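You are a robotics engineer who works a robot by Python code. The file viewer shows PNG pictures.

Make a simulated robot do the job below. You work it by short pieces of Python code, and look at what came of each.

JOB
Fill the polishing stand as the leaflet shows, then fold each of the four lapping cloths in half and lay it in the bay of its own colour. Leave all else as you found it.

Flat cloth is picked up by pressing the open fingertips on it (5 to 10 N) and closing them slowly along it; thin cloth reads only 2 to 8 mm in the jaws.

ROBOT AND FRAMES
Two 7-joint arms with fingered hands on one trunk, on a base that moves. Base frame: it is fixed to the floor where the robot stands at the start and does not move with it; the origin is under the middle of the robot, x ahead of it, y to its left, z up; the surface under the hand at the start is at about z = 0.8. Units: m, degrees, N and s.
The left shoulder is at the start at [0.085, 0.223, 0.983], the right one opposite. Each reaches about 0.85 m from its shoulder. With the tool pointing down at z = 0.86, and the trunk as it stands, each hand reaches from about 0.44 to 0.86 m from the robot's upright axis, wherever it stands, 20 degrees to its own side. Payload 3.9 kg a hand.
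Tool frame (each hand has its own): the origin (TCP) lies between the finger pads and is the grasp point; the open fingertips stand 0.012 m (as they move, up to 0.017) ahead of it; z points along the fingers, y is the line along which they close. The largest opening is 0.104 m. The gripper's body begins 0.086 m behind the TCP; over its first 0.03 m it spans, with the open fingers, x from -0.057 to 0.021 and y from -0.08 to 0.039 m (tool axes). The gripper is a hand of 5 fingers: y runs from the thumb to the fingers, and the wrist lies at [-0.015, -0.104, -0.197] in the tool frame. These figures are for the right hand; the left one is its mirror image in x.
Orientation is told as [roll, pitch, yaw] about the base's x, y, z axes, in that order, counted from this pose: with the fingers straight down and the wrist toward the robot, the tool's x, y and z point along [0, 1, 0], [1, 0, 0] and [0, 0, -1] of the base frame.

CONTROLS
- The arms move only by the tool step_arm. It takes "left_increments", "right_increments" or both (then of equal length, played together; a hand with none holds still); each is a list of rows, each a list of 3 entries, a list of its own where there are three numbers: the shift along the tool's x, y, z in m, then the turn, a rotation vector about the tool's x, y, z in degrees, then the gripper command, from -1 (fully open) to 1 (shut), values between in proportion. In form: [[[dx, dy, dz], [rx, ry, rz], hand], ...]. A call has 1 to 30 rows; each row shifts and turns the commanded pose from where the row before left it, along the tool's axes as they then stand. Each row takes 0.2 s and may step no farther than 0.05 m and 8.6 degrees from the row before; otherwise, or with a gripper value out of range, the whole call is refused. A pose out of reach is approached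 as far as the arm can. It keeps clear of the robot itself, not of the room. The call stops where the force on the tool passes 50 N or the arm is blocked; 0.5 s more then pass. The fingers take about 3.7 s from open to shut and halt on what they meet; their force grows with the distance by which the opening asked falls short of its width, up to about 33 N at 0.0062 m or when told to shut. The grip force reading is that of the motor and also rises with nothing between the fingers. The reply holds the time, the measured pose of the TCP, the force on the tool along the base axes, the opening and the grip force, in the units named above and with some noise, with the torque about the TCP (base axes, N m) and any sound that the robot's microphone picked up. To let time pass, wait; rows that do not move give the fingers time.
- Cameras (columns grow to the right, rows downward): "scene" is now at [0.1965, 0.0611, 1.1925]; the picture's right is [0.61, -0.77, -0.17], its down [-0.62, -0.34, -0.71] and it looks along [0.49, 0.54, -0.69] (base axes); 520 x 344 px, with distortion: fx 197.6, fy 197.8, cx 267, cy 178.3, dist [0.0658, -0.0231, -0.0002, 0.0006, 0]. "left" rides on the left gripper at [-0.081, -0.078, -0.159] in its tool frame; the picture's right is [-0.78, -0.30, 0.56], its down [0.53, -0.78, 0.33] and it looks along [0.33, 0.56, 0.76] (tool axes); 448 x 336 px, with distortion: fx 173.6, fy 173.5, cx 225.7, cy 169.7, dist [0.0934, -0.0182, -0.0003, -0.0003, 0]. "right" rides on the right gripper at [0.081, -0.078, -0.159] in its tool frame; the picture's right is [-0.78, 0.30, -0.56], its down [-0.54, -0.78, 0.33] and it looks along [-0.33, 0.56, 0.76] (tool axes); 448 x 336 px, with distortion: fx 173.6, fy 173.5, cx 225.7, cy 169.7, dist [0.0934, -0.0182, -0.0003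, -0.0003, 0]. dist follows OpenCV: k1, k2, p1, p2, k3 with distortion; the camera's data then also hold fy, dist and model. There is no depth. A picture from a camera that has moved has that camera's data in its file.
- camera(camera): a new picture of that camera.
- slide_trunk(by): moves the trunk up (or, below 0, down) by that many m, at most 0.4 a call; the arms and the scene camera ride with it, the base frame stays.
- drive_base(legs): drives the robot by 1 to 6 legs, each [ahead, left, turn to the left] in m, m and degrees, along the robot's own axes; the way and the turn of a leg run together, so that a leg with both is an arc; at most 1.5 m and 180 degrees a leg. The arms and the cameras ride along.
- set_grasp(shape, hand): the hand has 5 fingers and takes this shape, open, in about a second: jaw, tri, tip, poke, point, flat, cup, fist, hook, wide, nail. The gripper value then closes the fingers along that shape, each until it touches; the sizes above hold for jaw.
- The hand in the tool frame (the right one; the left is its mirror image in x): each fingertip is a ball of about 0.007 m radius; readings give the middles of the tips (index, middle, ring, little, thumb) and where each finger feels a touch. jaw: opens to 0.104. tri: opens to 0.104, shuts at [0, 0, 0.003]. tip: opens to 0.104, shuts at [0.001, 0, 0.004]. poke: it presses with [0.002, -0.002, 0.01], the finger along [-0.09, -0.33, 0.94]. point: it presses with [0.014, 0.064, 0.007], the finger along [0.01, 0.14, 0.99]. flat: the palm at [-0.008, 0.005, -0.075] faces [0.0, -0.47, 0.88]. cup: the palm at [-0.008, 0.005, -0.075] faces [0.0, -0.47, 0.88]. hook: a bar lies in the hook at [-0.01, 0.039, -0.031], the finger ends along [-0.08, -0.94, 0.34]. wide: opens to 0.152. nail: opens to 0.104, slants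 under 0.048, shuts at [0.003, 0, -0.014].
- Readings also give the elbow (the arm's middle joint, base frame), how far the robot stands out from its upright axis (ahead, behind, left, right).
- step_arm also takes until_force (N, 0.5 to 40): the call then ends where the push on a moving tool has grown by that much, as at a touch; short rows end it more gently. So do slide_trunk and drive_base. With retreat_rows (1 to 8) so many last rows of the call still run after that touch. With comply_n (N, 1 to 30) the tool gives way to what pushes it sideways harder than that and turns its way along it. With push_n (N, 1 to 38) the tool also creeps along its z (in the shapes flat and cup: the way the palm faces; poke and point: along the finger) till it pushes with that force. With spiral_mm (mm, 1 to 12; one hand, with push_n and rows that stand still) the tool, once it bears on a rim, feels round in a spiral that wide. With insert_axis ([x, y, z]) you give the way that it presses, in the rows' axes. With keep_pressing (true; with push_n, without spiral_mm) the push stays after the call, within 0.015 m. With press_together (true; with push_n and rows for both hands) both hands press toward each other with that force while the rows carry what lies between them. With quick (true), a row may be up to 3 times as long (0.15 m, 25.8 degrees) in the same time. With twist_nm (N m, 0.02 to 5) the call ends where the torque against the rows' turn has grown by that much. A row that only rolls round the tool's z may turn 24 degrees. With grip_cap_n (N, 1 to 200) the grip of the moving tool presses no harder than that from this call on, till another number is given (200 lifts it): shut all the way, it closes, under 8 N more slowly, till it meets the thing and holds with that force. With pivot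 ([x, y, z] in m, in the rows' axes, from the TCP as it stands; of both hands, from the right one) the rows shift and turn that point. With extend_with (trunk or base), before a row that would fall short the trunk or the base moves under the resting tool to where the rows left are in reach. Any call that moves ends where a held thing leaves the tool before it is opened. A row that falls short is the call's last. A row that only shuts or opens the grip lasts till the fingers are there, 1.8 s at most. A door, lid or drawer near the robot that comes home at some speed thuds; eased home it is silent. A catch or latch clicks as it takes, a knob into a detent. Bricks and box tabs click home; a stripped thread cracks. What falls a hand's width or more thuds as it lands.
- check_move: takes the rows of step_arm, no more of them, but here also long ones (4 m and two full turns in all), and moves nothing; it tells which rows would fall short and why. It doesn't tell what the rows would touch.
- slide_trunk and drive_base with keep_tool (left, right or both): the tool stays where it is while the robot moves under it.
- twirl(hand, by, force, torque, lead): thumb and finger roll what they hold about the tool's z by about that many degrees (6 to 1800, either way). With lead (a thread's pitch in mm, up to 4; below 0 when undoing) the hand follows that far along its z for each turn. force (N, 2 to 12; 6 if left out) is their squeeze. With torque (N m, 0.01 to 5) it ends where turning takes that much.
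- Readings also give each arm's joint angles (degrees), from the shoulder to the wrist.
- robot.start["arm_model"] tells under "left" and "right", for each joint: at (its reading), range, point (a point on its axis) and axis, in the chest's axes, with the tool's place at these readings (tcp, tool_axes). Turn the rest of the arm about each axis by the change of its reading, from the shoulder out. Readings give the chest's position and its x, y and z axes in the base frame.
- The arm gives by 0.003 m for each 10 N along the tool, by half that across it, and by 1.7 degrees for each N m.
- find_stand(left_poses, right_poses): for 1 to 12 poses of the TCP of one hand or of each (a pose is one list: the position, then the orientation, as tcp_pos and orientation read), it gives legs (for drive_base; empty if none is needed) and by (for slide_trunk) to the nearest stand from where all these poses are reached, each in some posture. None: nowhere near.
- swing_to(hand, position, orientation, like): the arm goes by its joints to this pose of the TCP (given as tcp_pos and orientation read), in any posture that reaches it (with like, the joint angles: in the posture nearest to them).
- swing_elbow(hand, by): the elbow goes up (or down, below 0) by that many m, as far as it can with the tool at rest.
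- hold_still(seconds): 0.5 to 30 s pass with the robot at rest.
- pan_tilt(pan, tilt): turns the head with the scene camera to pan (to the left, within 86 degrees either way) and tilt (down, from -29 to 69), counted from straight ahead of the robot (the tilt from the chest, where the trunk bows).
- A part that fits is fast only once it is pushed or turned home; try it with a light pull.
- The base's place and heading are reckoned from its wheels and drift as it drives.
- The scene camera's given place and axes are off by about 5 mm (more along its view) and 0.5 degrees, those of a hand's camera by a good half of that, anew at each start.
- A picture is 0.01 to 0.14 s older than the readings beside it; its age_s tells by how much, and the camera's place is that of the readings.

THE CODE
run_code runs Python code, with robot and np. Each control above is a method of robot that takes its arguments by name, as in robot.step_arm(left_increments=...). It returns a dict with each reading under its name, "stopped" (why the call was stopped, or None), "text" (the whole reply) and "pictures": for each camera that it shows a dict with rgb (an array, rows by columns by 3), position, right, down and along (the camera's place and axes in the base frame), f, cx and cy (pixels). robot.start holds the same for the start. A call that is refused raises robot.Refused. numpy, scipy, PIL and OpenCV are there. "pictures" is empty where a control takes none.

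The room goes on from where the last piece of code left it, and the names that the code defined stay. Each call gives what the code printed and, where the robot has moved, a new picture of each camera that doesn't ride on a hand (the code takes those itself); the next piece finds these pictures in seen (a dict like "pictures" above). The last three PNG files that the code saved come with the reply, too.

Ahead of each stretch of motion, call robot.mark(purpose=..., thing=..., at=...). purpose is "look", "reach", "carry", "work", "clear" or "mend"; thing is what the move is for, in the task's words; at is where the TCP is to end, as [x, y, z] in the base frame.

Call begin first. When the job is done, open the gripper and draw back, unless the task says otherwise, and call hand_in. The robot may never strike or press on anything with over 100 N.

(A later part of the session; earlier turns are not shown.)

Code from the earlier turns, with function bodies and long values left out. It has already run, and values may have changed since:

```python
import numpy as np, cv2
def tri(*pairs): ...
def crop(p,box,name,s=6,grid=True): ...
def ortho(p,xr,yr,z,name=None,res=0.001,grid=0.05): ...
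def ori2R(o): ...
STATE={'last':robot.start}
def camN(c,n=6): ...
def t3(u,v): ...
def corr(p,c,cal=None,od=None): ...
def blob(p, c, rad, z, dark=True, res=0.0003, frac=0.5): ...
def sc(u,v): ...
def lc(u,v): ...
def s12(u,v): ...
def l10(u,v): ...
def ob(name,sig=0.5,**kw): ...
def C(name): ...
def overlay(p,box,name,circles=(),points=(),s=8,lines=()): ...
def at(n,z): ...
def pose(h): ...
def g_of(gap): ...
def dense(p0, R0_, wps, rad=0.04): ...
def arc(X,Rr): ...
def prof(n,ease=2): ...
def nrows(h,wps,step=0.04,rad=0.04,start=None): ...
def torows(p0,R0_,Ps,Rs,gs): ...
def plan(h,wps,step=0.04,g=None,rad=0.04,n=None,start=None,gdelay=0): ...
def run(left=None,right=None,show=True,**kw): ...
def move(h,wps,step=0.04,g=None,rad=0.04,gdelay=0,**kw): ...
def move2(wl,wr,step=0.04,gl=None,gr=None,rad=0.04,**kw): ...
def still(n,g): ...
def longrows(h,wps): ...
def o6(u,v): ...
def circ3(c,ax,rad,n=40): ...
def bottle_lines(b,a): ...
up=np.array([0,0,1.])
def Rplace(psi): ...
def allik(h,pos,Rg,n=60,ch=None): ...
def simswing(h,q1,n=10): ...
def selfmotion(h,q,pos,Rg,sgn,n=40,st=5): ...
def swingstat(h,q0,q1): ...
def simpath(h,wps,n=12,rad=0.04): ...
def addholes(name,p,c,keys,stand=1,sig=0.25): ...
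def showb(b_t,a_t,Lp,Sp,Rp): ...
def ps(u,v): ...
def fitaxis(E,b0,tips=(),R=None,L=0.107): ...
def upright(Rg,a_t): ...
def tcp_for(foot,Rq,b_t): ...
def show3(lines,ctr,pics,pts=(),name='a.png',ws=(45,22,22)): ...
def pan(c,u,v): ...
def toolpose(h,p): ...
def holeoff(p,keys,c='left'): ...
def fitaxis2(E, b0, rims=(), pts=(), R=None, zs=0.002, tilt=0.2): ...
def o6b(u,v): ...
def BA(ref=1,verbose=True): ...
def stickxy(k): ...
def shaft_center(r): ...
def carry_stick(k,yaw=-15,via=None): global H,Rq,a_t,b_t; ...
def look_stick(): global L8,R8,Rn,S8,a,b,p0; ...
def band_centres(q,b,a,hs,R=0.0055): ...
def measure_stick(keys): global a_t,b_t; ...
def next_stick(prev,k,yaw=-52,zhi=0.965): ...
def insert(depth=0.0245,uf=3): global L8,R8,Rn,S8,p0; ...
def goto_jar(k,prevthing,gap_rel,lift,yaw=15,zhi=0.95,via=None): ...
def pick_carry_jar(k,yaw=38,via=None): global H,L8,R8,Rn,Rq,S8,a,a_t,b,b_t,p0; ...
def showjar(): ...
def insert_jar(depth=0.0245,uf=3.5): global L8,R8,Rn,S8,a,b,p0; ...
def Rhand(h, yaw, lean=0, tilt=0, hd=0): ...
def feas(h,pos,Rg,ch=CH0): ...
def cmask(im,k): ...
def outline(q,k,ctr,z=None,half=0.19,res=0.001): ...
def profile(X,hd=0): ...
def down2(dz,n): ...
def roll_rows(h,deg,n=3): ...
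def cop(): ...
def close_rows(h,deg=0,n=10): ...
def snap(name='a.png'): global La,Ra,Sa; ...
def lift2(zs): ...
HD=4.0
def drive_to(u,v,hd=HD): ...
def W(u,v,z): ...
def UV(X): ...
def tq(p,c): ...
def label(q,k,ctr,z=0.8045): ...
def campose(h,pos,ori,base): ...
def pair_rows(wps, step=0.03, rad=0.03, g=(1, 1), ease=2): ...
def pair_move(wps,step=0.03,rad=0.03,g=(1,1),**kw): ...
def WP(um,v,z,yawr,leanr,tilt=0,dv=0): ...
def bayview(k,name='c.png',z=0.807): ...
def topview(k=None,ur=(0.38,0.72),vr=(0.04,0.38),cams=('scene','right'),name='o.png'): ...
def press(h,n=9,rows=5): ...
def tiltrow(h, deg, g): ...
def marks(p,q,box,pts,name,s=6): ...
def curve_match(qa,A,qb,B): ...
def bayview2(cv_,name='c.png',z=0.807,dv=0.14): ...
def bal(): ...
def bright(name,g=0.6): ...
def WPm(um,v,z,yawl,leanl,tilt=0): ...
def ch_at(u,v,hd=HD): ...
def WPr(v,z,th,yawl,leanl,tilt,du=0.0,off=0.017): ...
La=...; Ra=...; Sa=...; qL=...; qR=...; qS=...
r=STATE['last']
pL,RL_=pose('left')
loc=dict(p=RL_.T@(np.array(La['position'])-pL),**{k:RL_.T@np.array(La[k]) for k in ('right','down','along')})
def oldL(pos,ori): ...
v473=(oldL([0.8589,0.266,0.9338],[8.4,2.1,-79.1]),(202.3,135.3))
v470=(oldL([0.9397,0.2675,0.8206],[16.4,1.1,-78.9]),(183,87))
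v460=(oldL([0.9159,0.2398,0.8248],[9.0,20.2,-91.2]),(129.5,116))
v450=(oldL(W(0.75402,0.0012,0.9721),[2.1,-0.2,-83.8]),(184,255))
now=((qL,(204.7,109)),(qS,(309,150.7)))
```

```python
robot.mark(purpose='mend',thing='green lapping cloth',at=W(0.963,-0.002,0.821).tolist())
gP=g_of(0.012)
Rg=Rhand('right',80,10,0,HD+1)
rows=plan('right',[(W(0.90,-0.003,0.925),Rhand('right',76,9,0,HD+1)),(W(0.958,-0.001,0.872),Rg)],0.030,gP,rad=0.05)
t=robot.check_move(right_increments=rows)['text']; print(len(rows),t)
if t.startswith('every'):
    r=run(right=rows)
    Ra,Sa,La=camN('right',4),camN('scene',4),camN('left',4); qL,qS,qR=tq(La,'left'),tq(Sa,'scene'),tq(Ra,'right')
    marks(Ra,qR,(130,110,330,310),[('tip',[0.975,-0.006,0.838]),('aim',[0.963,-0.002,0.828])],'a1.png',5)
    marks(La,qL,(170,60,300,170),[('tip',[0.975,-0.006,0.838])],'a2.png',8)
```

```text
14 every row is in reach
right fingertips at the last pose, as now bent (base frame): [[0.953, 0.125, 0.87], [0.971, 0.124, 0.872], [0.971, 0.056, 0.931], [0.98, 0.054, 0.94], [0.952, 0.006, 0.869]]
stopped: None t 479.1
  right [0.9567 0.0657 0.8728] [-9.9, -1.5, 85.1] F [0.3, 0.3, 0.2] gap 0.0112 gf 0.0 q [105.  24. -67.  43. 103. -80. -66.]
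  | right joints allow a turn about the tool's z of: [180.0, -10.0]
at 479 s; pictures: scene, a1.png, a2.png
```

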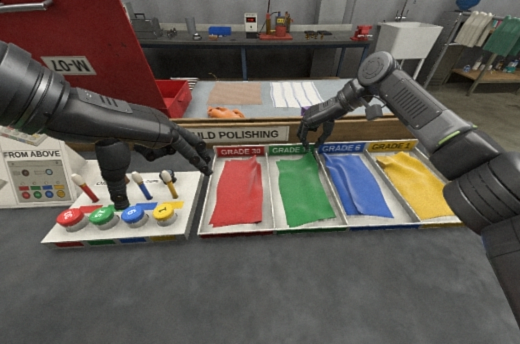

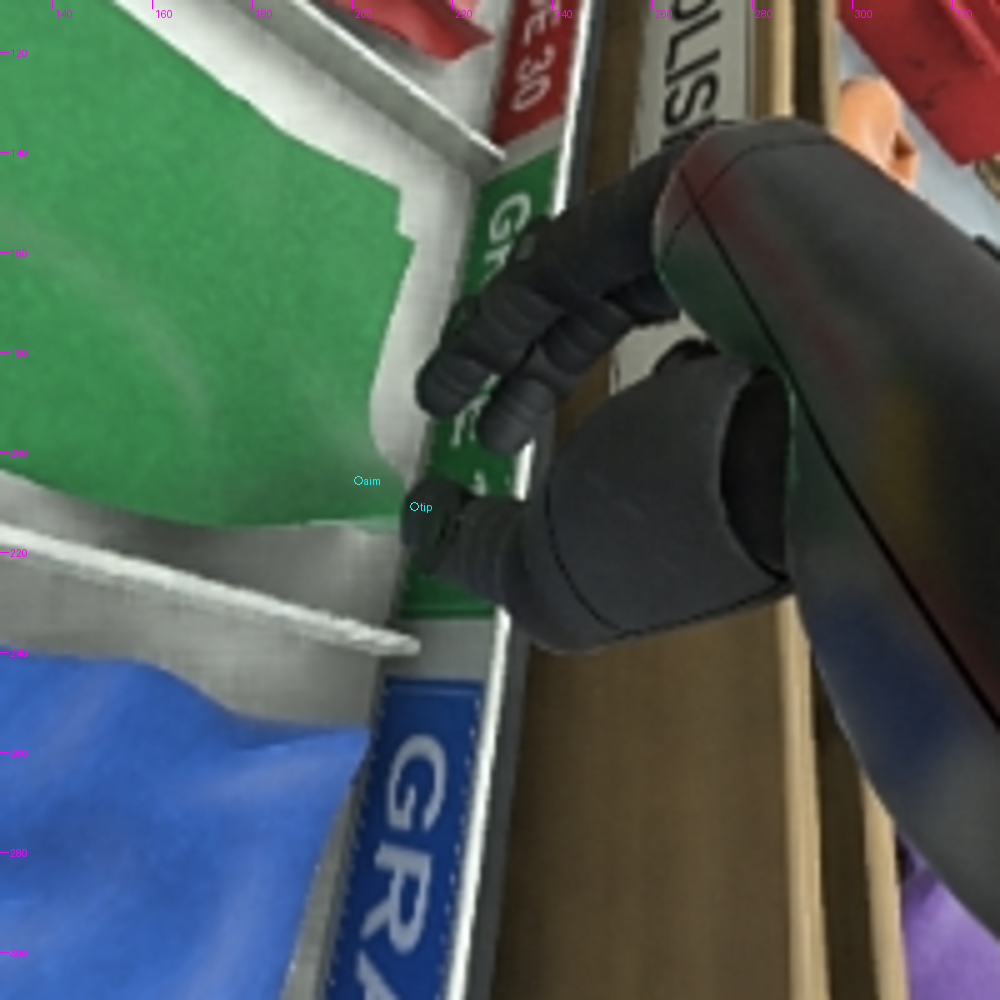

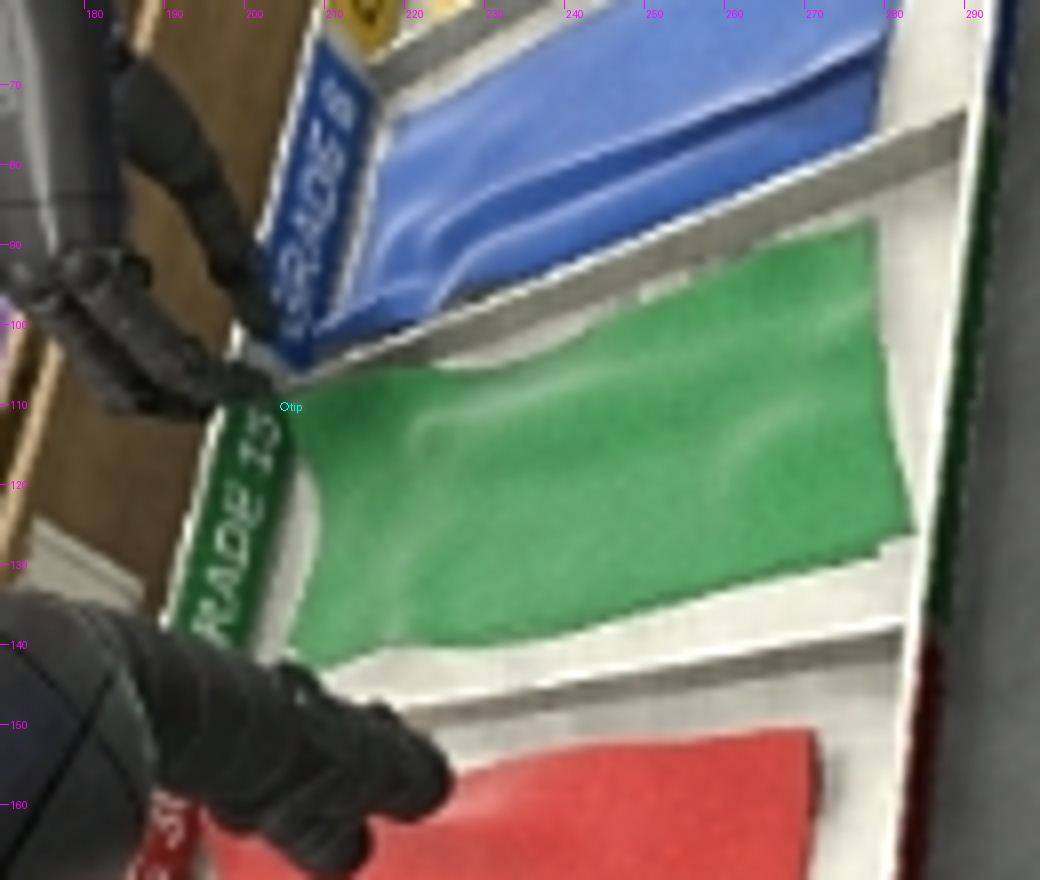

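```python
p0,Rn=pose('right')
r=run(right=torows(p0,Rn,[W(0.960,-0.001,z) for z in (0.864,0.850,0.838,0.829,0.8235,0.8215)],[Rn]*6,[gP]*6))
r=run(right=still(3,gP),push_n=3,keep_pressing=True)
p0,Rn=pose('right'); d=W(-0.010,0.001,0)
r=run(right=torows(p0,Rn,[p0+d*a for a in (0.2,0.55,0.85,1)],[Rn]*4,[gP]*4),push_n=3,keep_pressing=True)
Ra,Sa,La=camN('right',4),camN('scene',4),camN('left',4); qL,qS,qR=tq(La,'left'),tq(Sa,'scene'),tq(Ra,'right')
crop(Ra,(90,90,310,310),'a1.png',5); crop(La,(170,60,300,170),'a2.png',8)
ortho(qS,(0.66,1.04),(-0.40,0.32),0.807,'o.png',res=0.0005,grid=0.05)
```

```text
stopped: None t 480.6
  right [0.9583 0.0661 0.821 ] [-9.9, -1.5, 85.1] F [0.3, -0.1, 0.2] gap 0.0112 gf 0.0 q [100.  24. -66.  45. 102. -76. -67.]
  | right joints allow a turn about the tool's z of: [180.0, -10.0]
stopped: None t 481.6
  right [0.9588 0.0662 0.8189] [-9.9, -1.5, 85.1] F [0.0, 0.1, 0.7] gap 0.0112 gf 0.1 q [100.  24. -66.  45. 101. -76. -67.]
  | right joints allow a turn about the tool's z of: [180.0, -10.0]
stopped: None t 482.9
  right [0.9493 0.0667 0.8178] [-10.1, -1.7, 85.0] F [1.5, 0.1, 3.8] gap 0.0113 gf 0.0 q [ 98.  27. -66.  50. 101. -75. -65.]
  | right joints allow a turn about the tool's z of: [190.0, -20.0]
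at 483 s; pictures: scene, a1.png, a2.png, o.png
```

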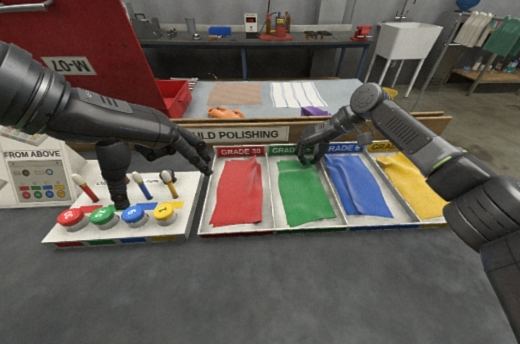

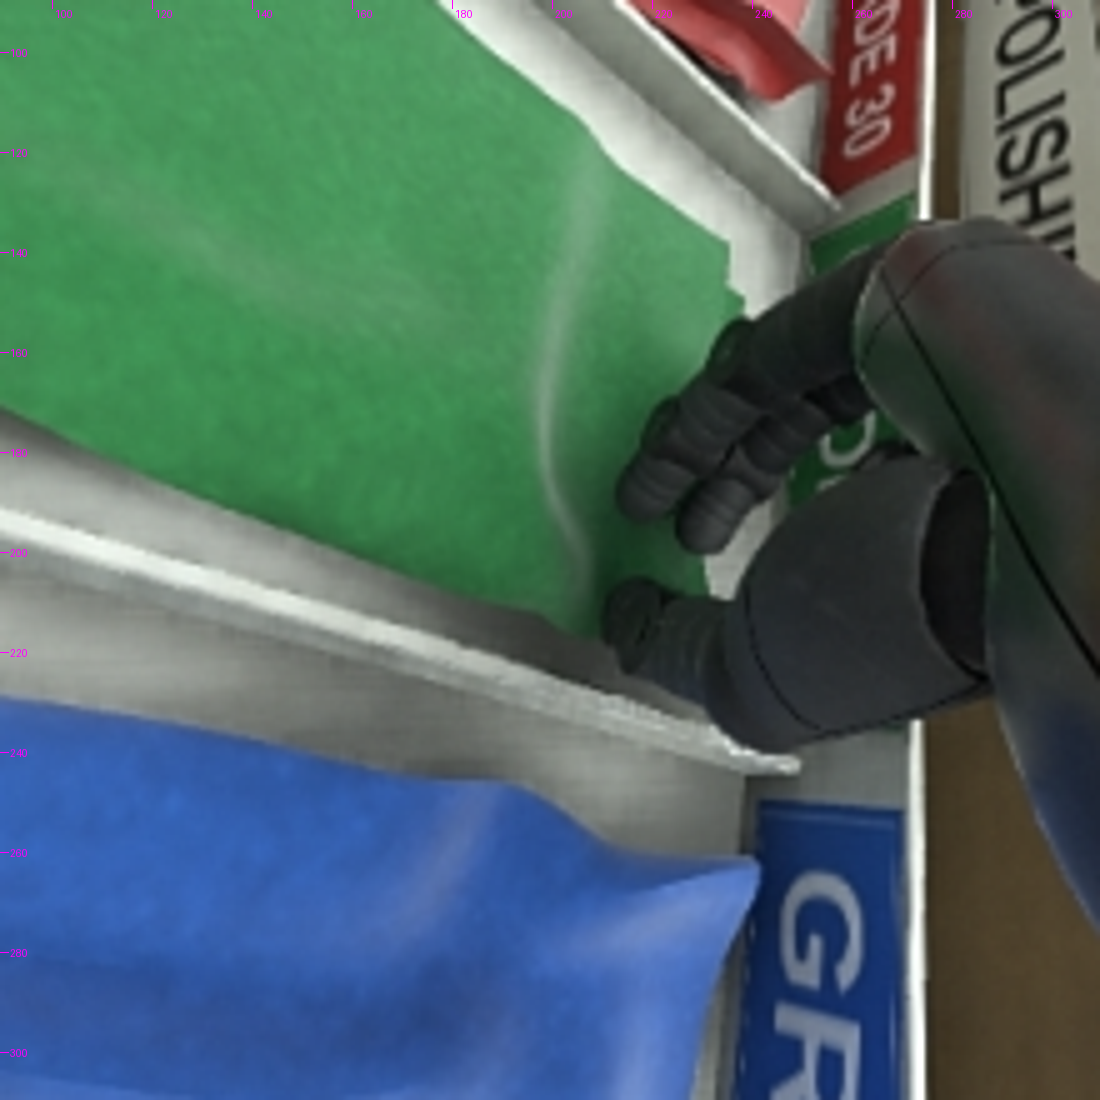

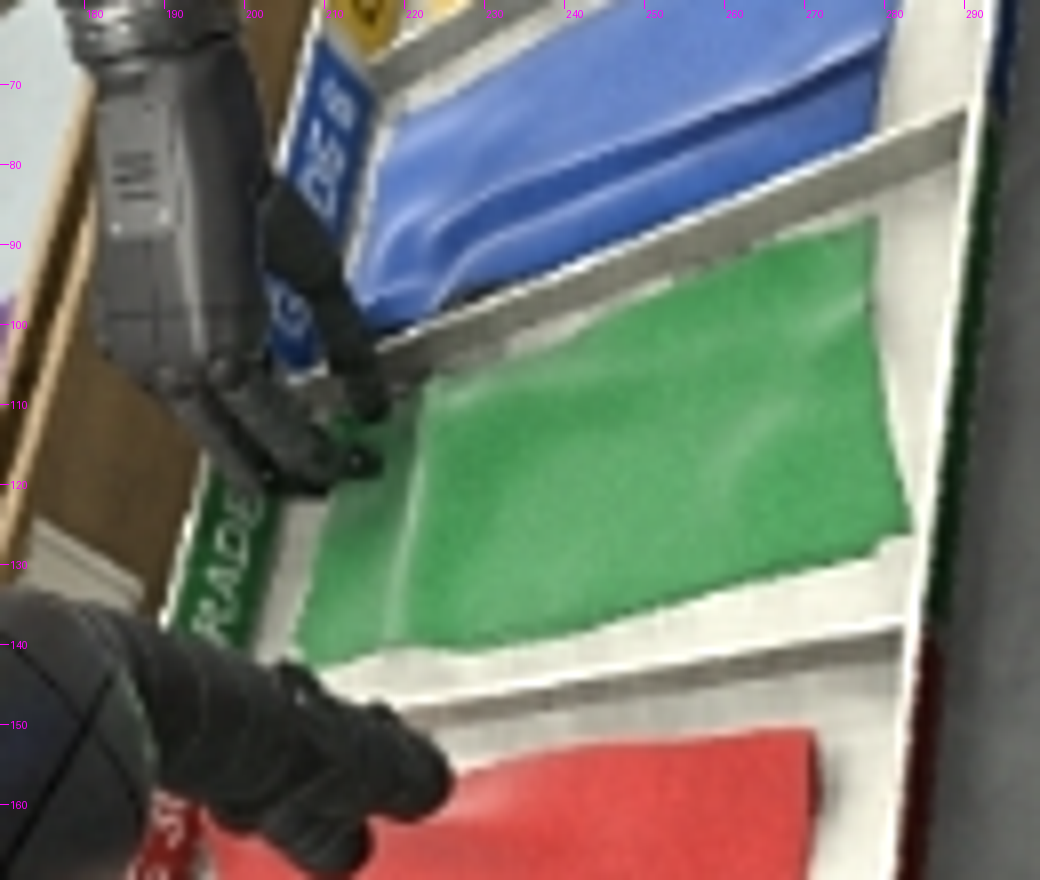

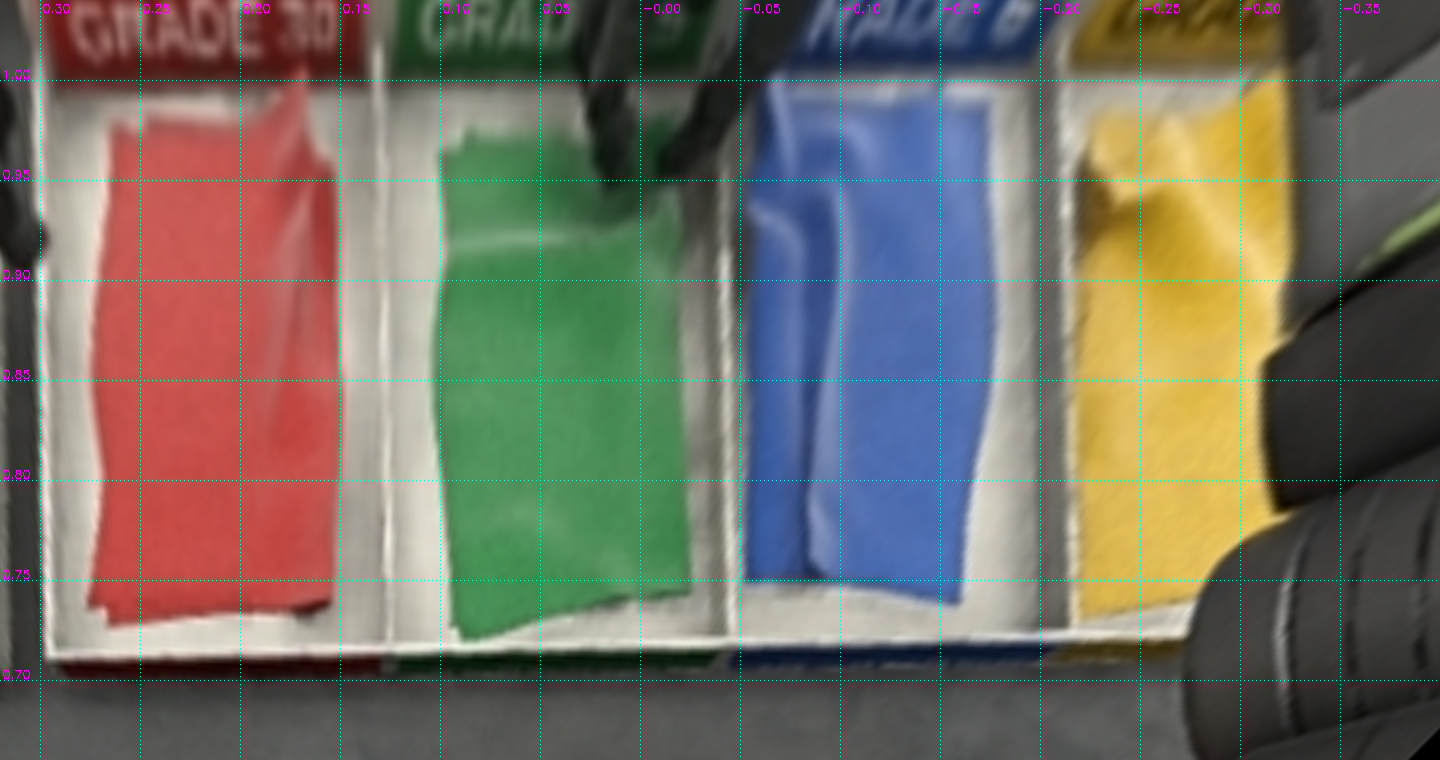

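```python
robot.mark(purpose='clear',thing='green lapping cloth',at=W(0.90,-0.004,0.91).tolist())
p0,Rn=pose('right')
r=move('right',[(p0+up*0.04,Rn),(W(0.90,-0.004,0.915),Rhand('right',76,9,0,HD+1))],step=0.026,rad=0.02)
Ra,Sa,La=camN('right',5),camN('scene',6),camN('left',5); qL,qS,qR=tq(La,'left'),tq(Sa,'scene'),tq(Ra,'right')
crop(Ra,(130,90,330,290),'a1.png',5); crop(La,(170,60,300,170),'a2.png',8); crop(Sa,(235,135,345,190),'a3.png',14)
```

```text
stopped: None t 484.7
  right [0.8975 0.0583 0.9131] [-8.6, -2.2, 81.4] F [0.3, 0.1, 0.1] gap 0.0112 gf 0.0 q [105.  35. -64.  67. 102. -80. -47.]
  | right joints allow a turn about the tool's z of: [200.0, -50.0]
at 485 s; pictures: scene, a1.png, a2.png, a3.png
```

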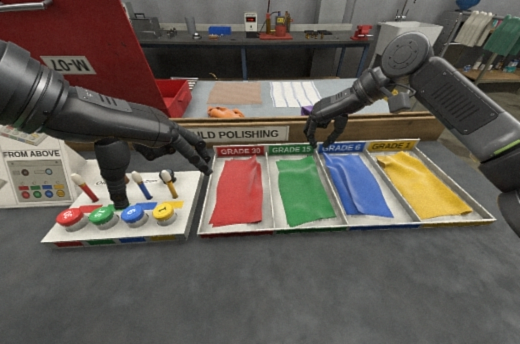

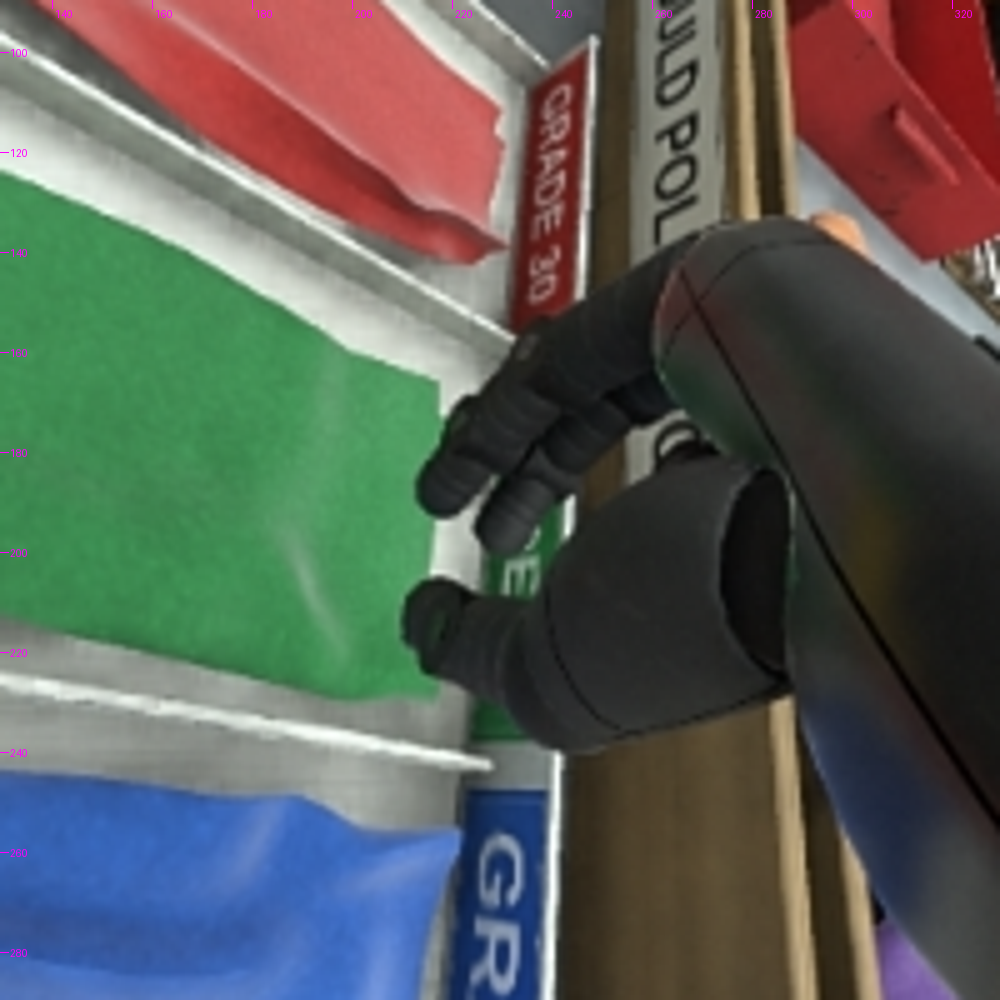

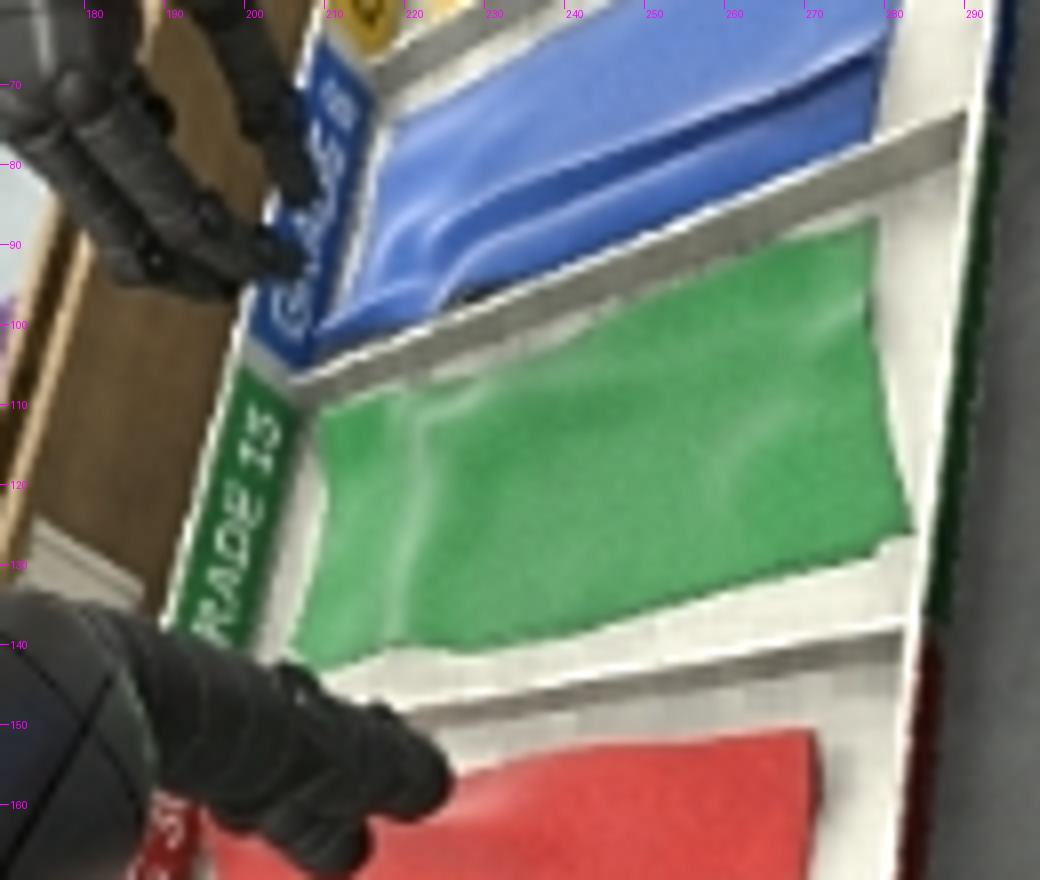

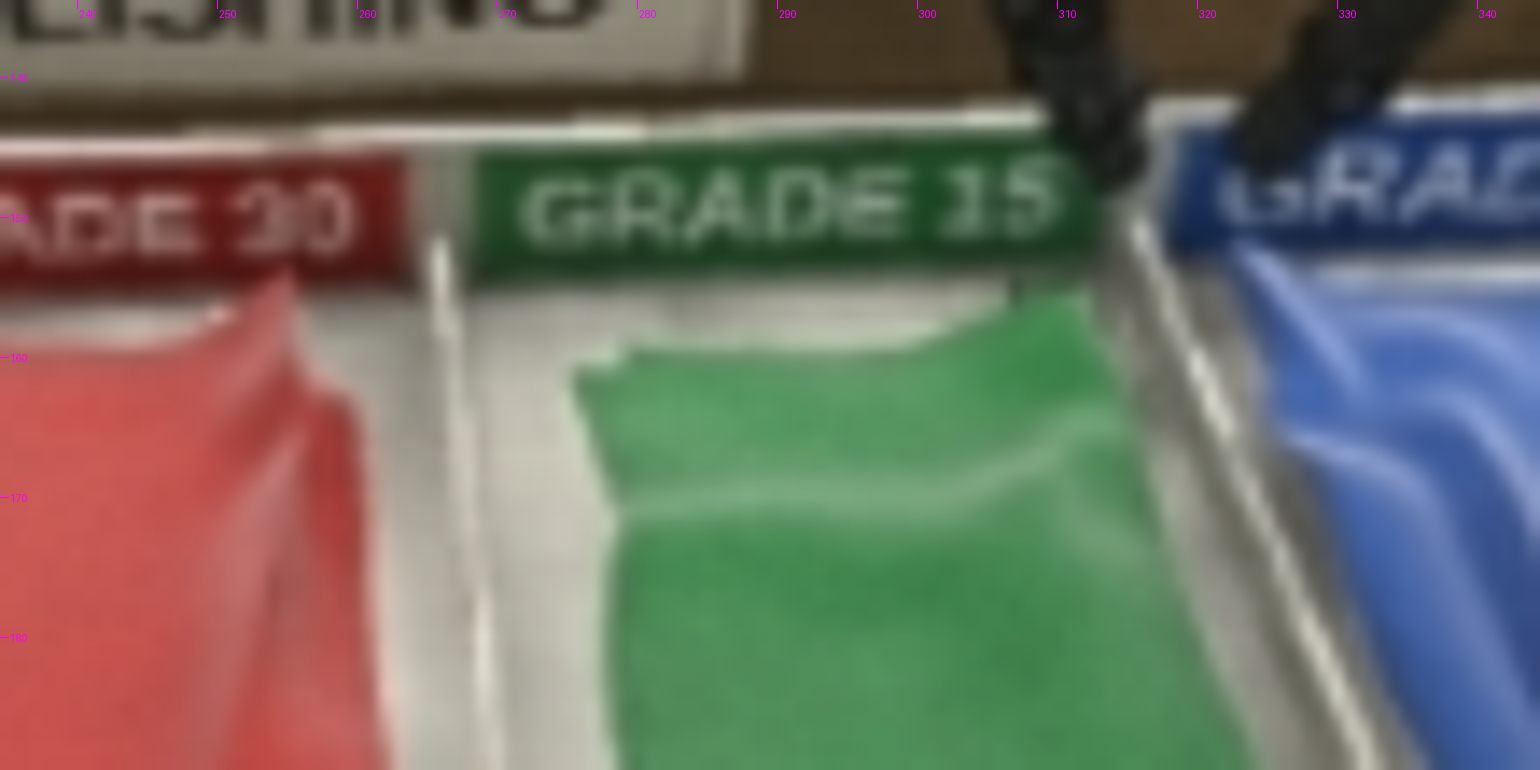

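```python
for nm,prs in (('green tip',((qR,(217,228)),(qS,(311.5,155)),(qL,(209,110.5)))),('red tip',((qR,(231.5,138.3)),(qS,(255,153.6)))),('red bulge',((qR,(223,141.5)),(qS,(259,162.5)))),('blue tip',((qR,(221.5,255)),(qS,(322.7,151.8)),(qL,(208,101.5))))):
    X,e=tri(*prs); print(nm,X.round(3),e)
robot.mark(purpose='clear',thing='lapping cloths',at=W(0.65,-0.03,0.99).tolist())
r=move('right',[(W(0.80,-0.012,0.97),Rhand('right',68,7,0,HD)),(W(0.65,-0.03,0.99),Rhand('right',55,5,0,HD))],step=0.04,g=-1,rad=0.05)
```

```text
green tip [ 0.974 -0.015  0.822] [0.0024, 0.0015, 0.0019]
red tip [0.972 0.167 0.832] [0.0012, 0.0012]
red bulge [0.958 0.157 0.814] [0.0044, 0.0044]
blue tip [ 0.988 -0.053  0.823] [0.002, 0.0005, 0.0022]
stopped: None t 486.9
  right [0.6499 0.0163 0.99  ] [-4.2, -2.8, 58.8] F [0.6, -0.1, 0.0] gap 0.097 gf 0.0 q [114.  66. -56. 124. 108. -83.  10.]
  | right joints allow a turn about the tool's z of: [170.0, -170.0]
at 487 s; pictures: scene
```

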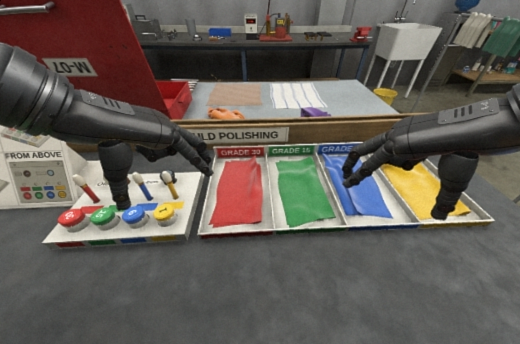

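```python
La,Ra,Sa=camN('left',6),camN('right',6),camN('scene',8)
crop(Sa,(0,135,510,260),'s.png',3,grid=False)
crop(Ra,(140,0,250,110),'a1.png',8,grid=False)
crop(La,(130,215,300,336),'a2.png',6,grid=False)
```

```text
at 502 s; pictures: s.png, a1.png, a2.png
```

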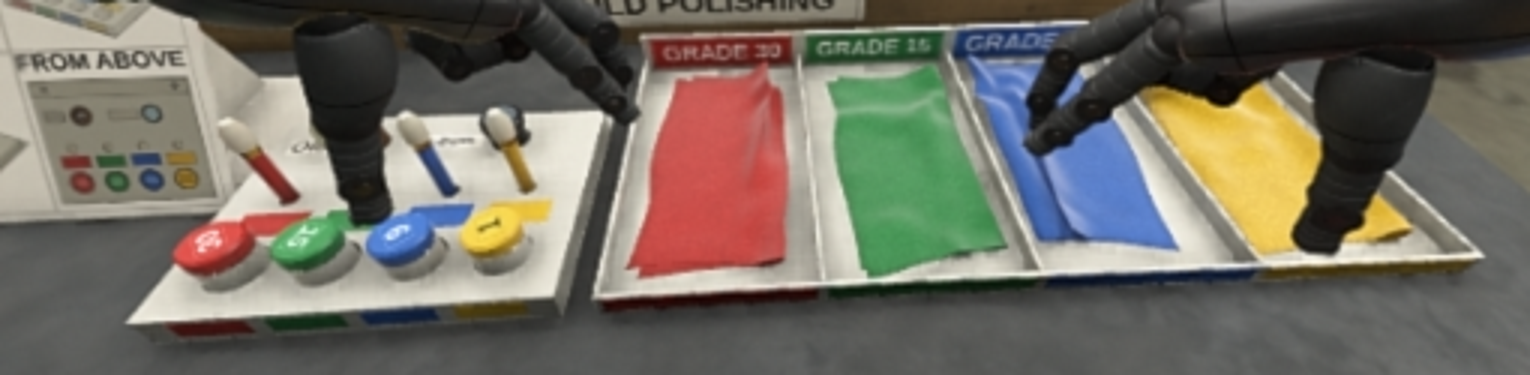

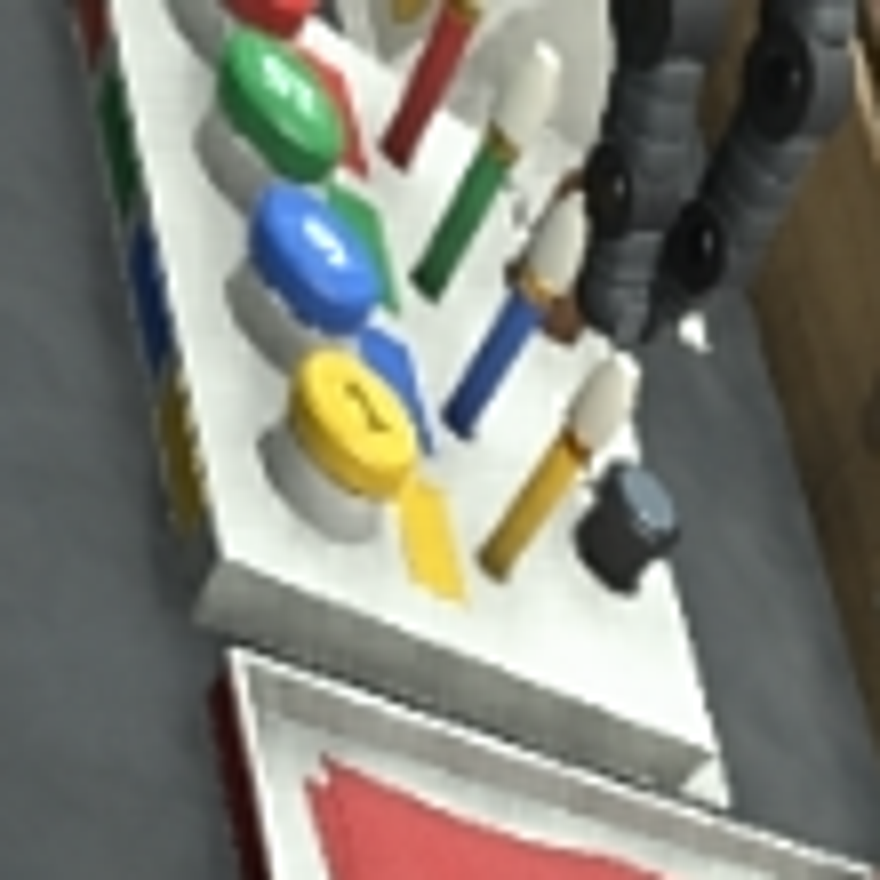

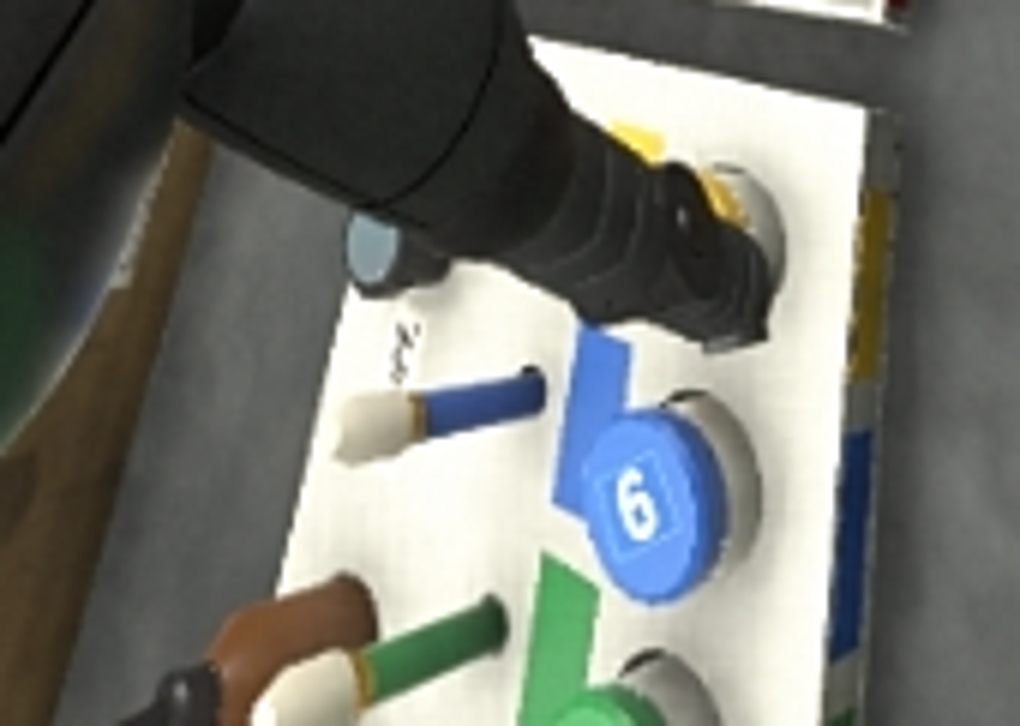

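Request:
hand_in()

```text
Handed in.
```

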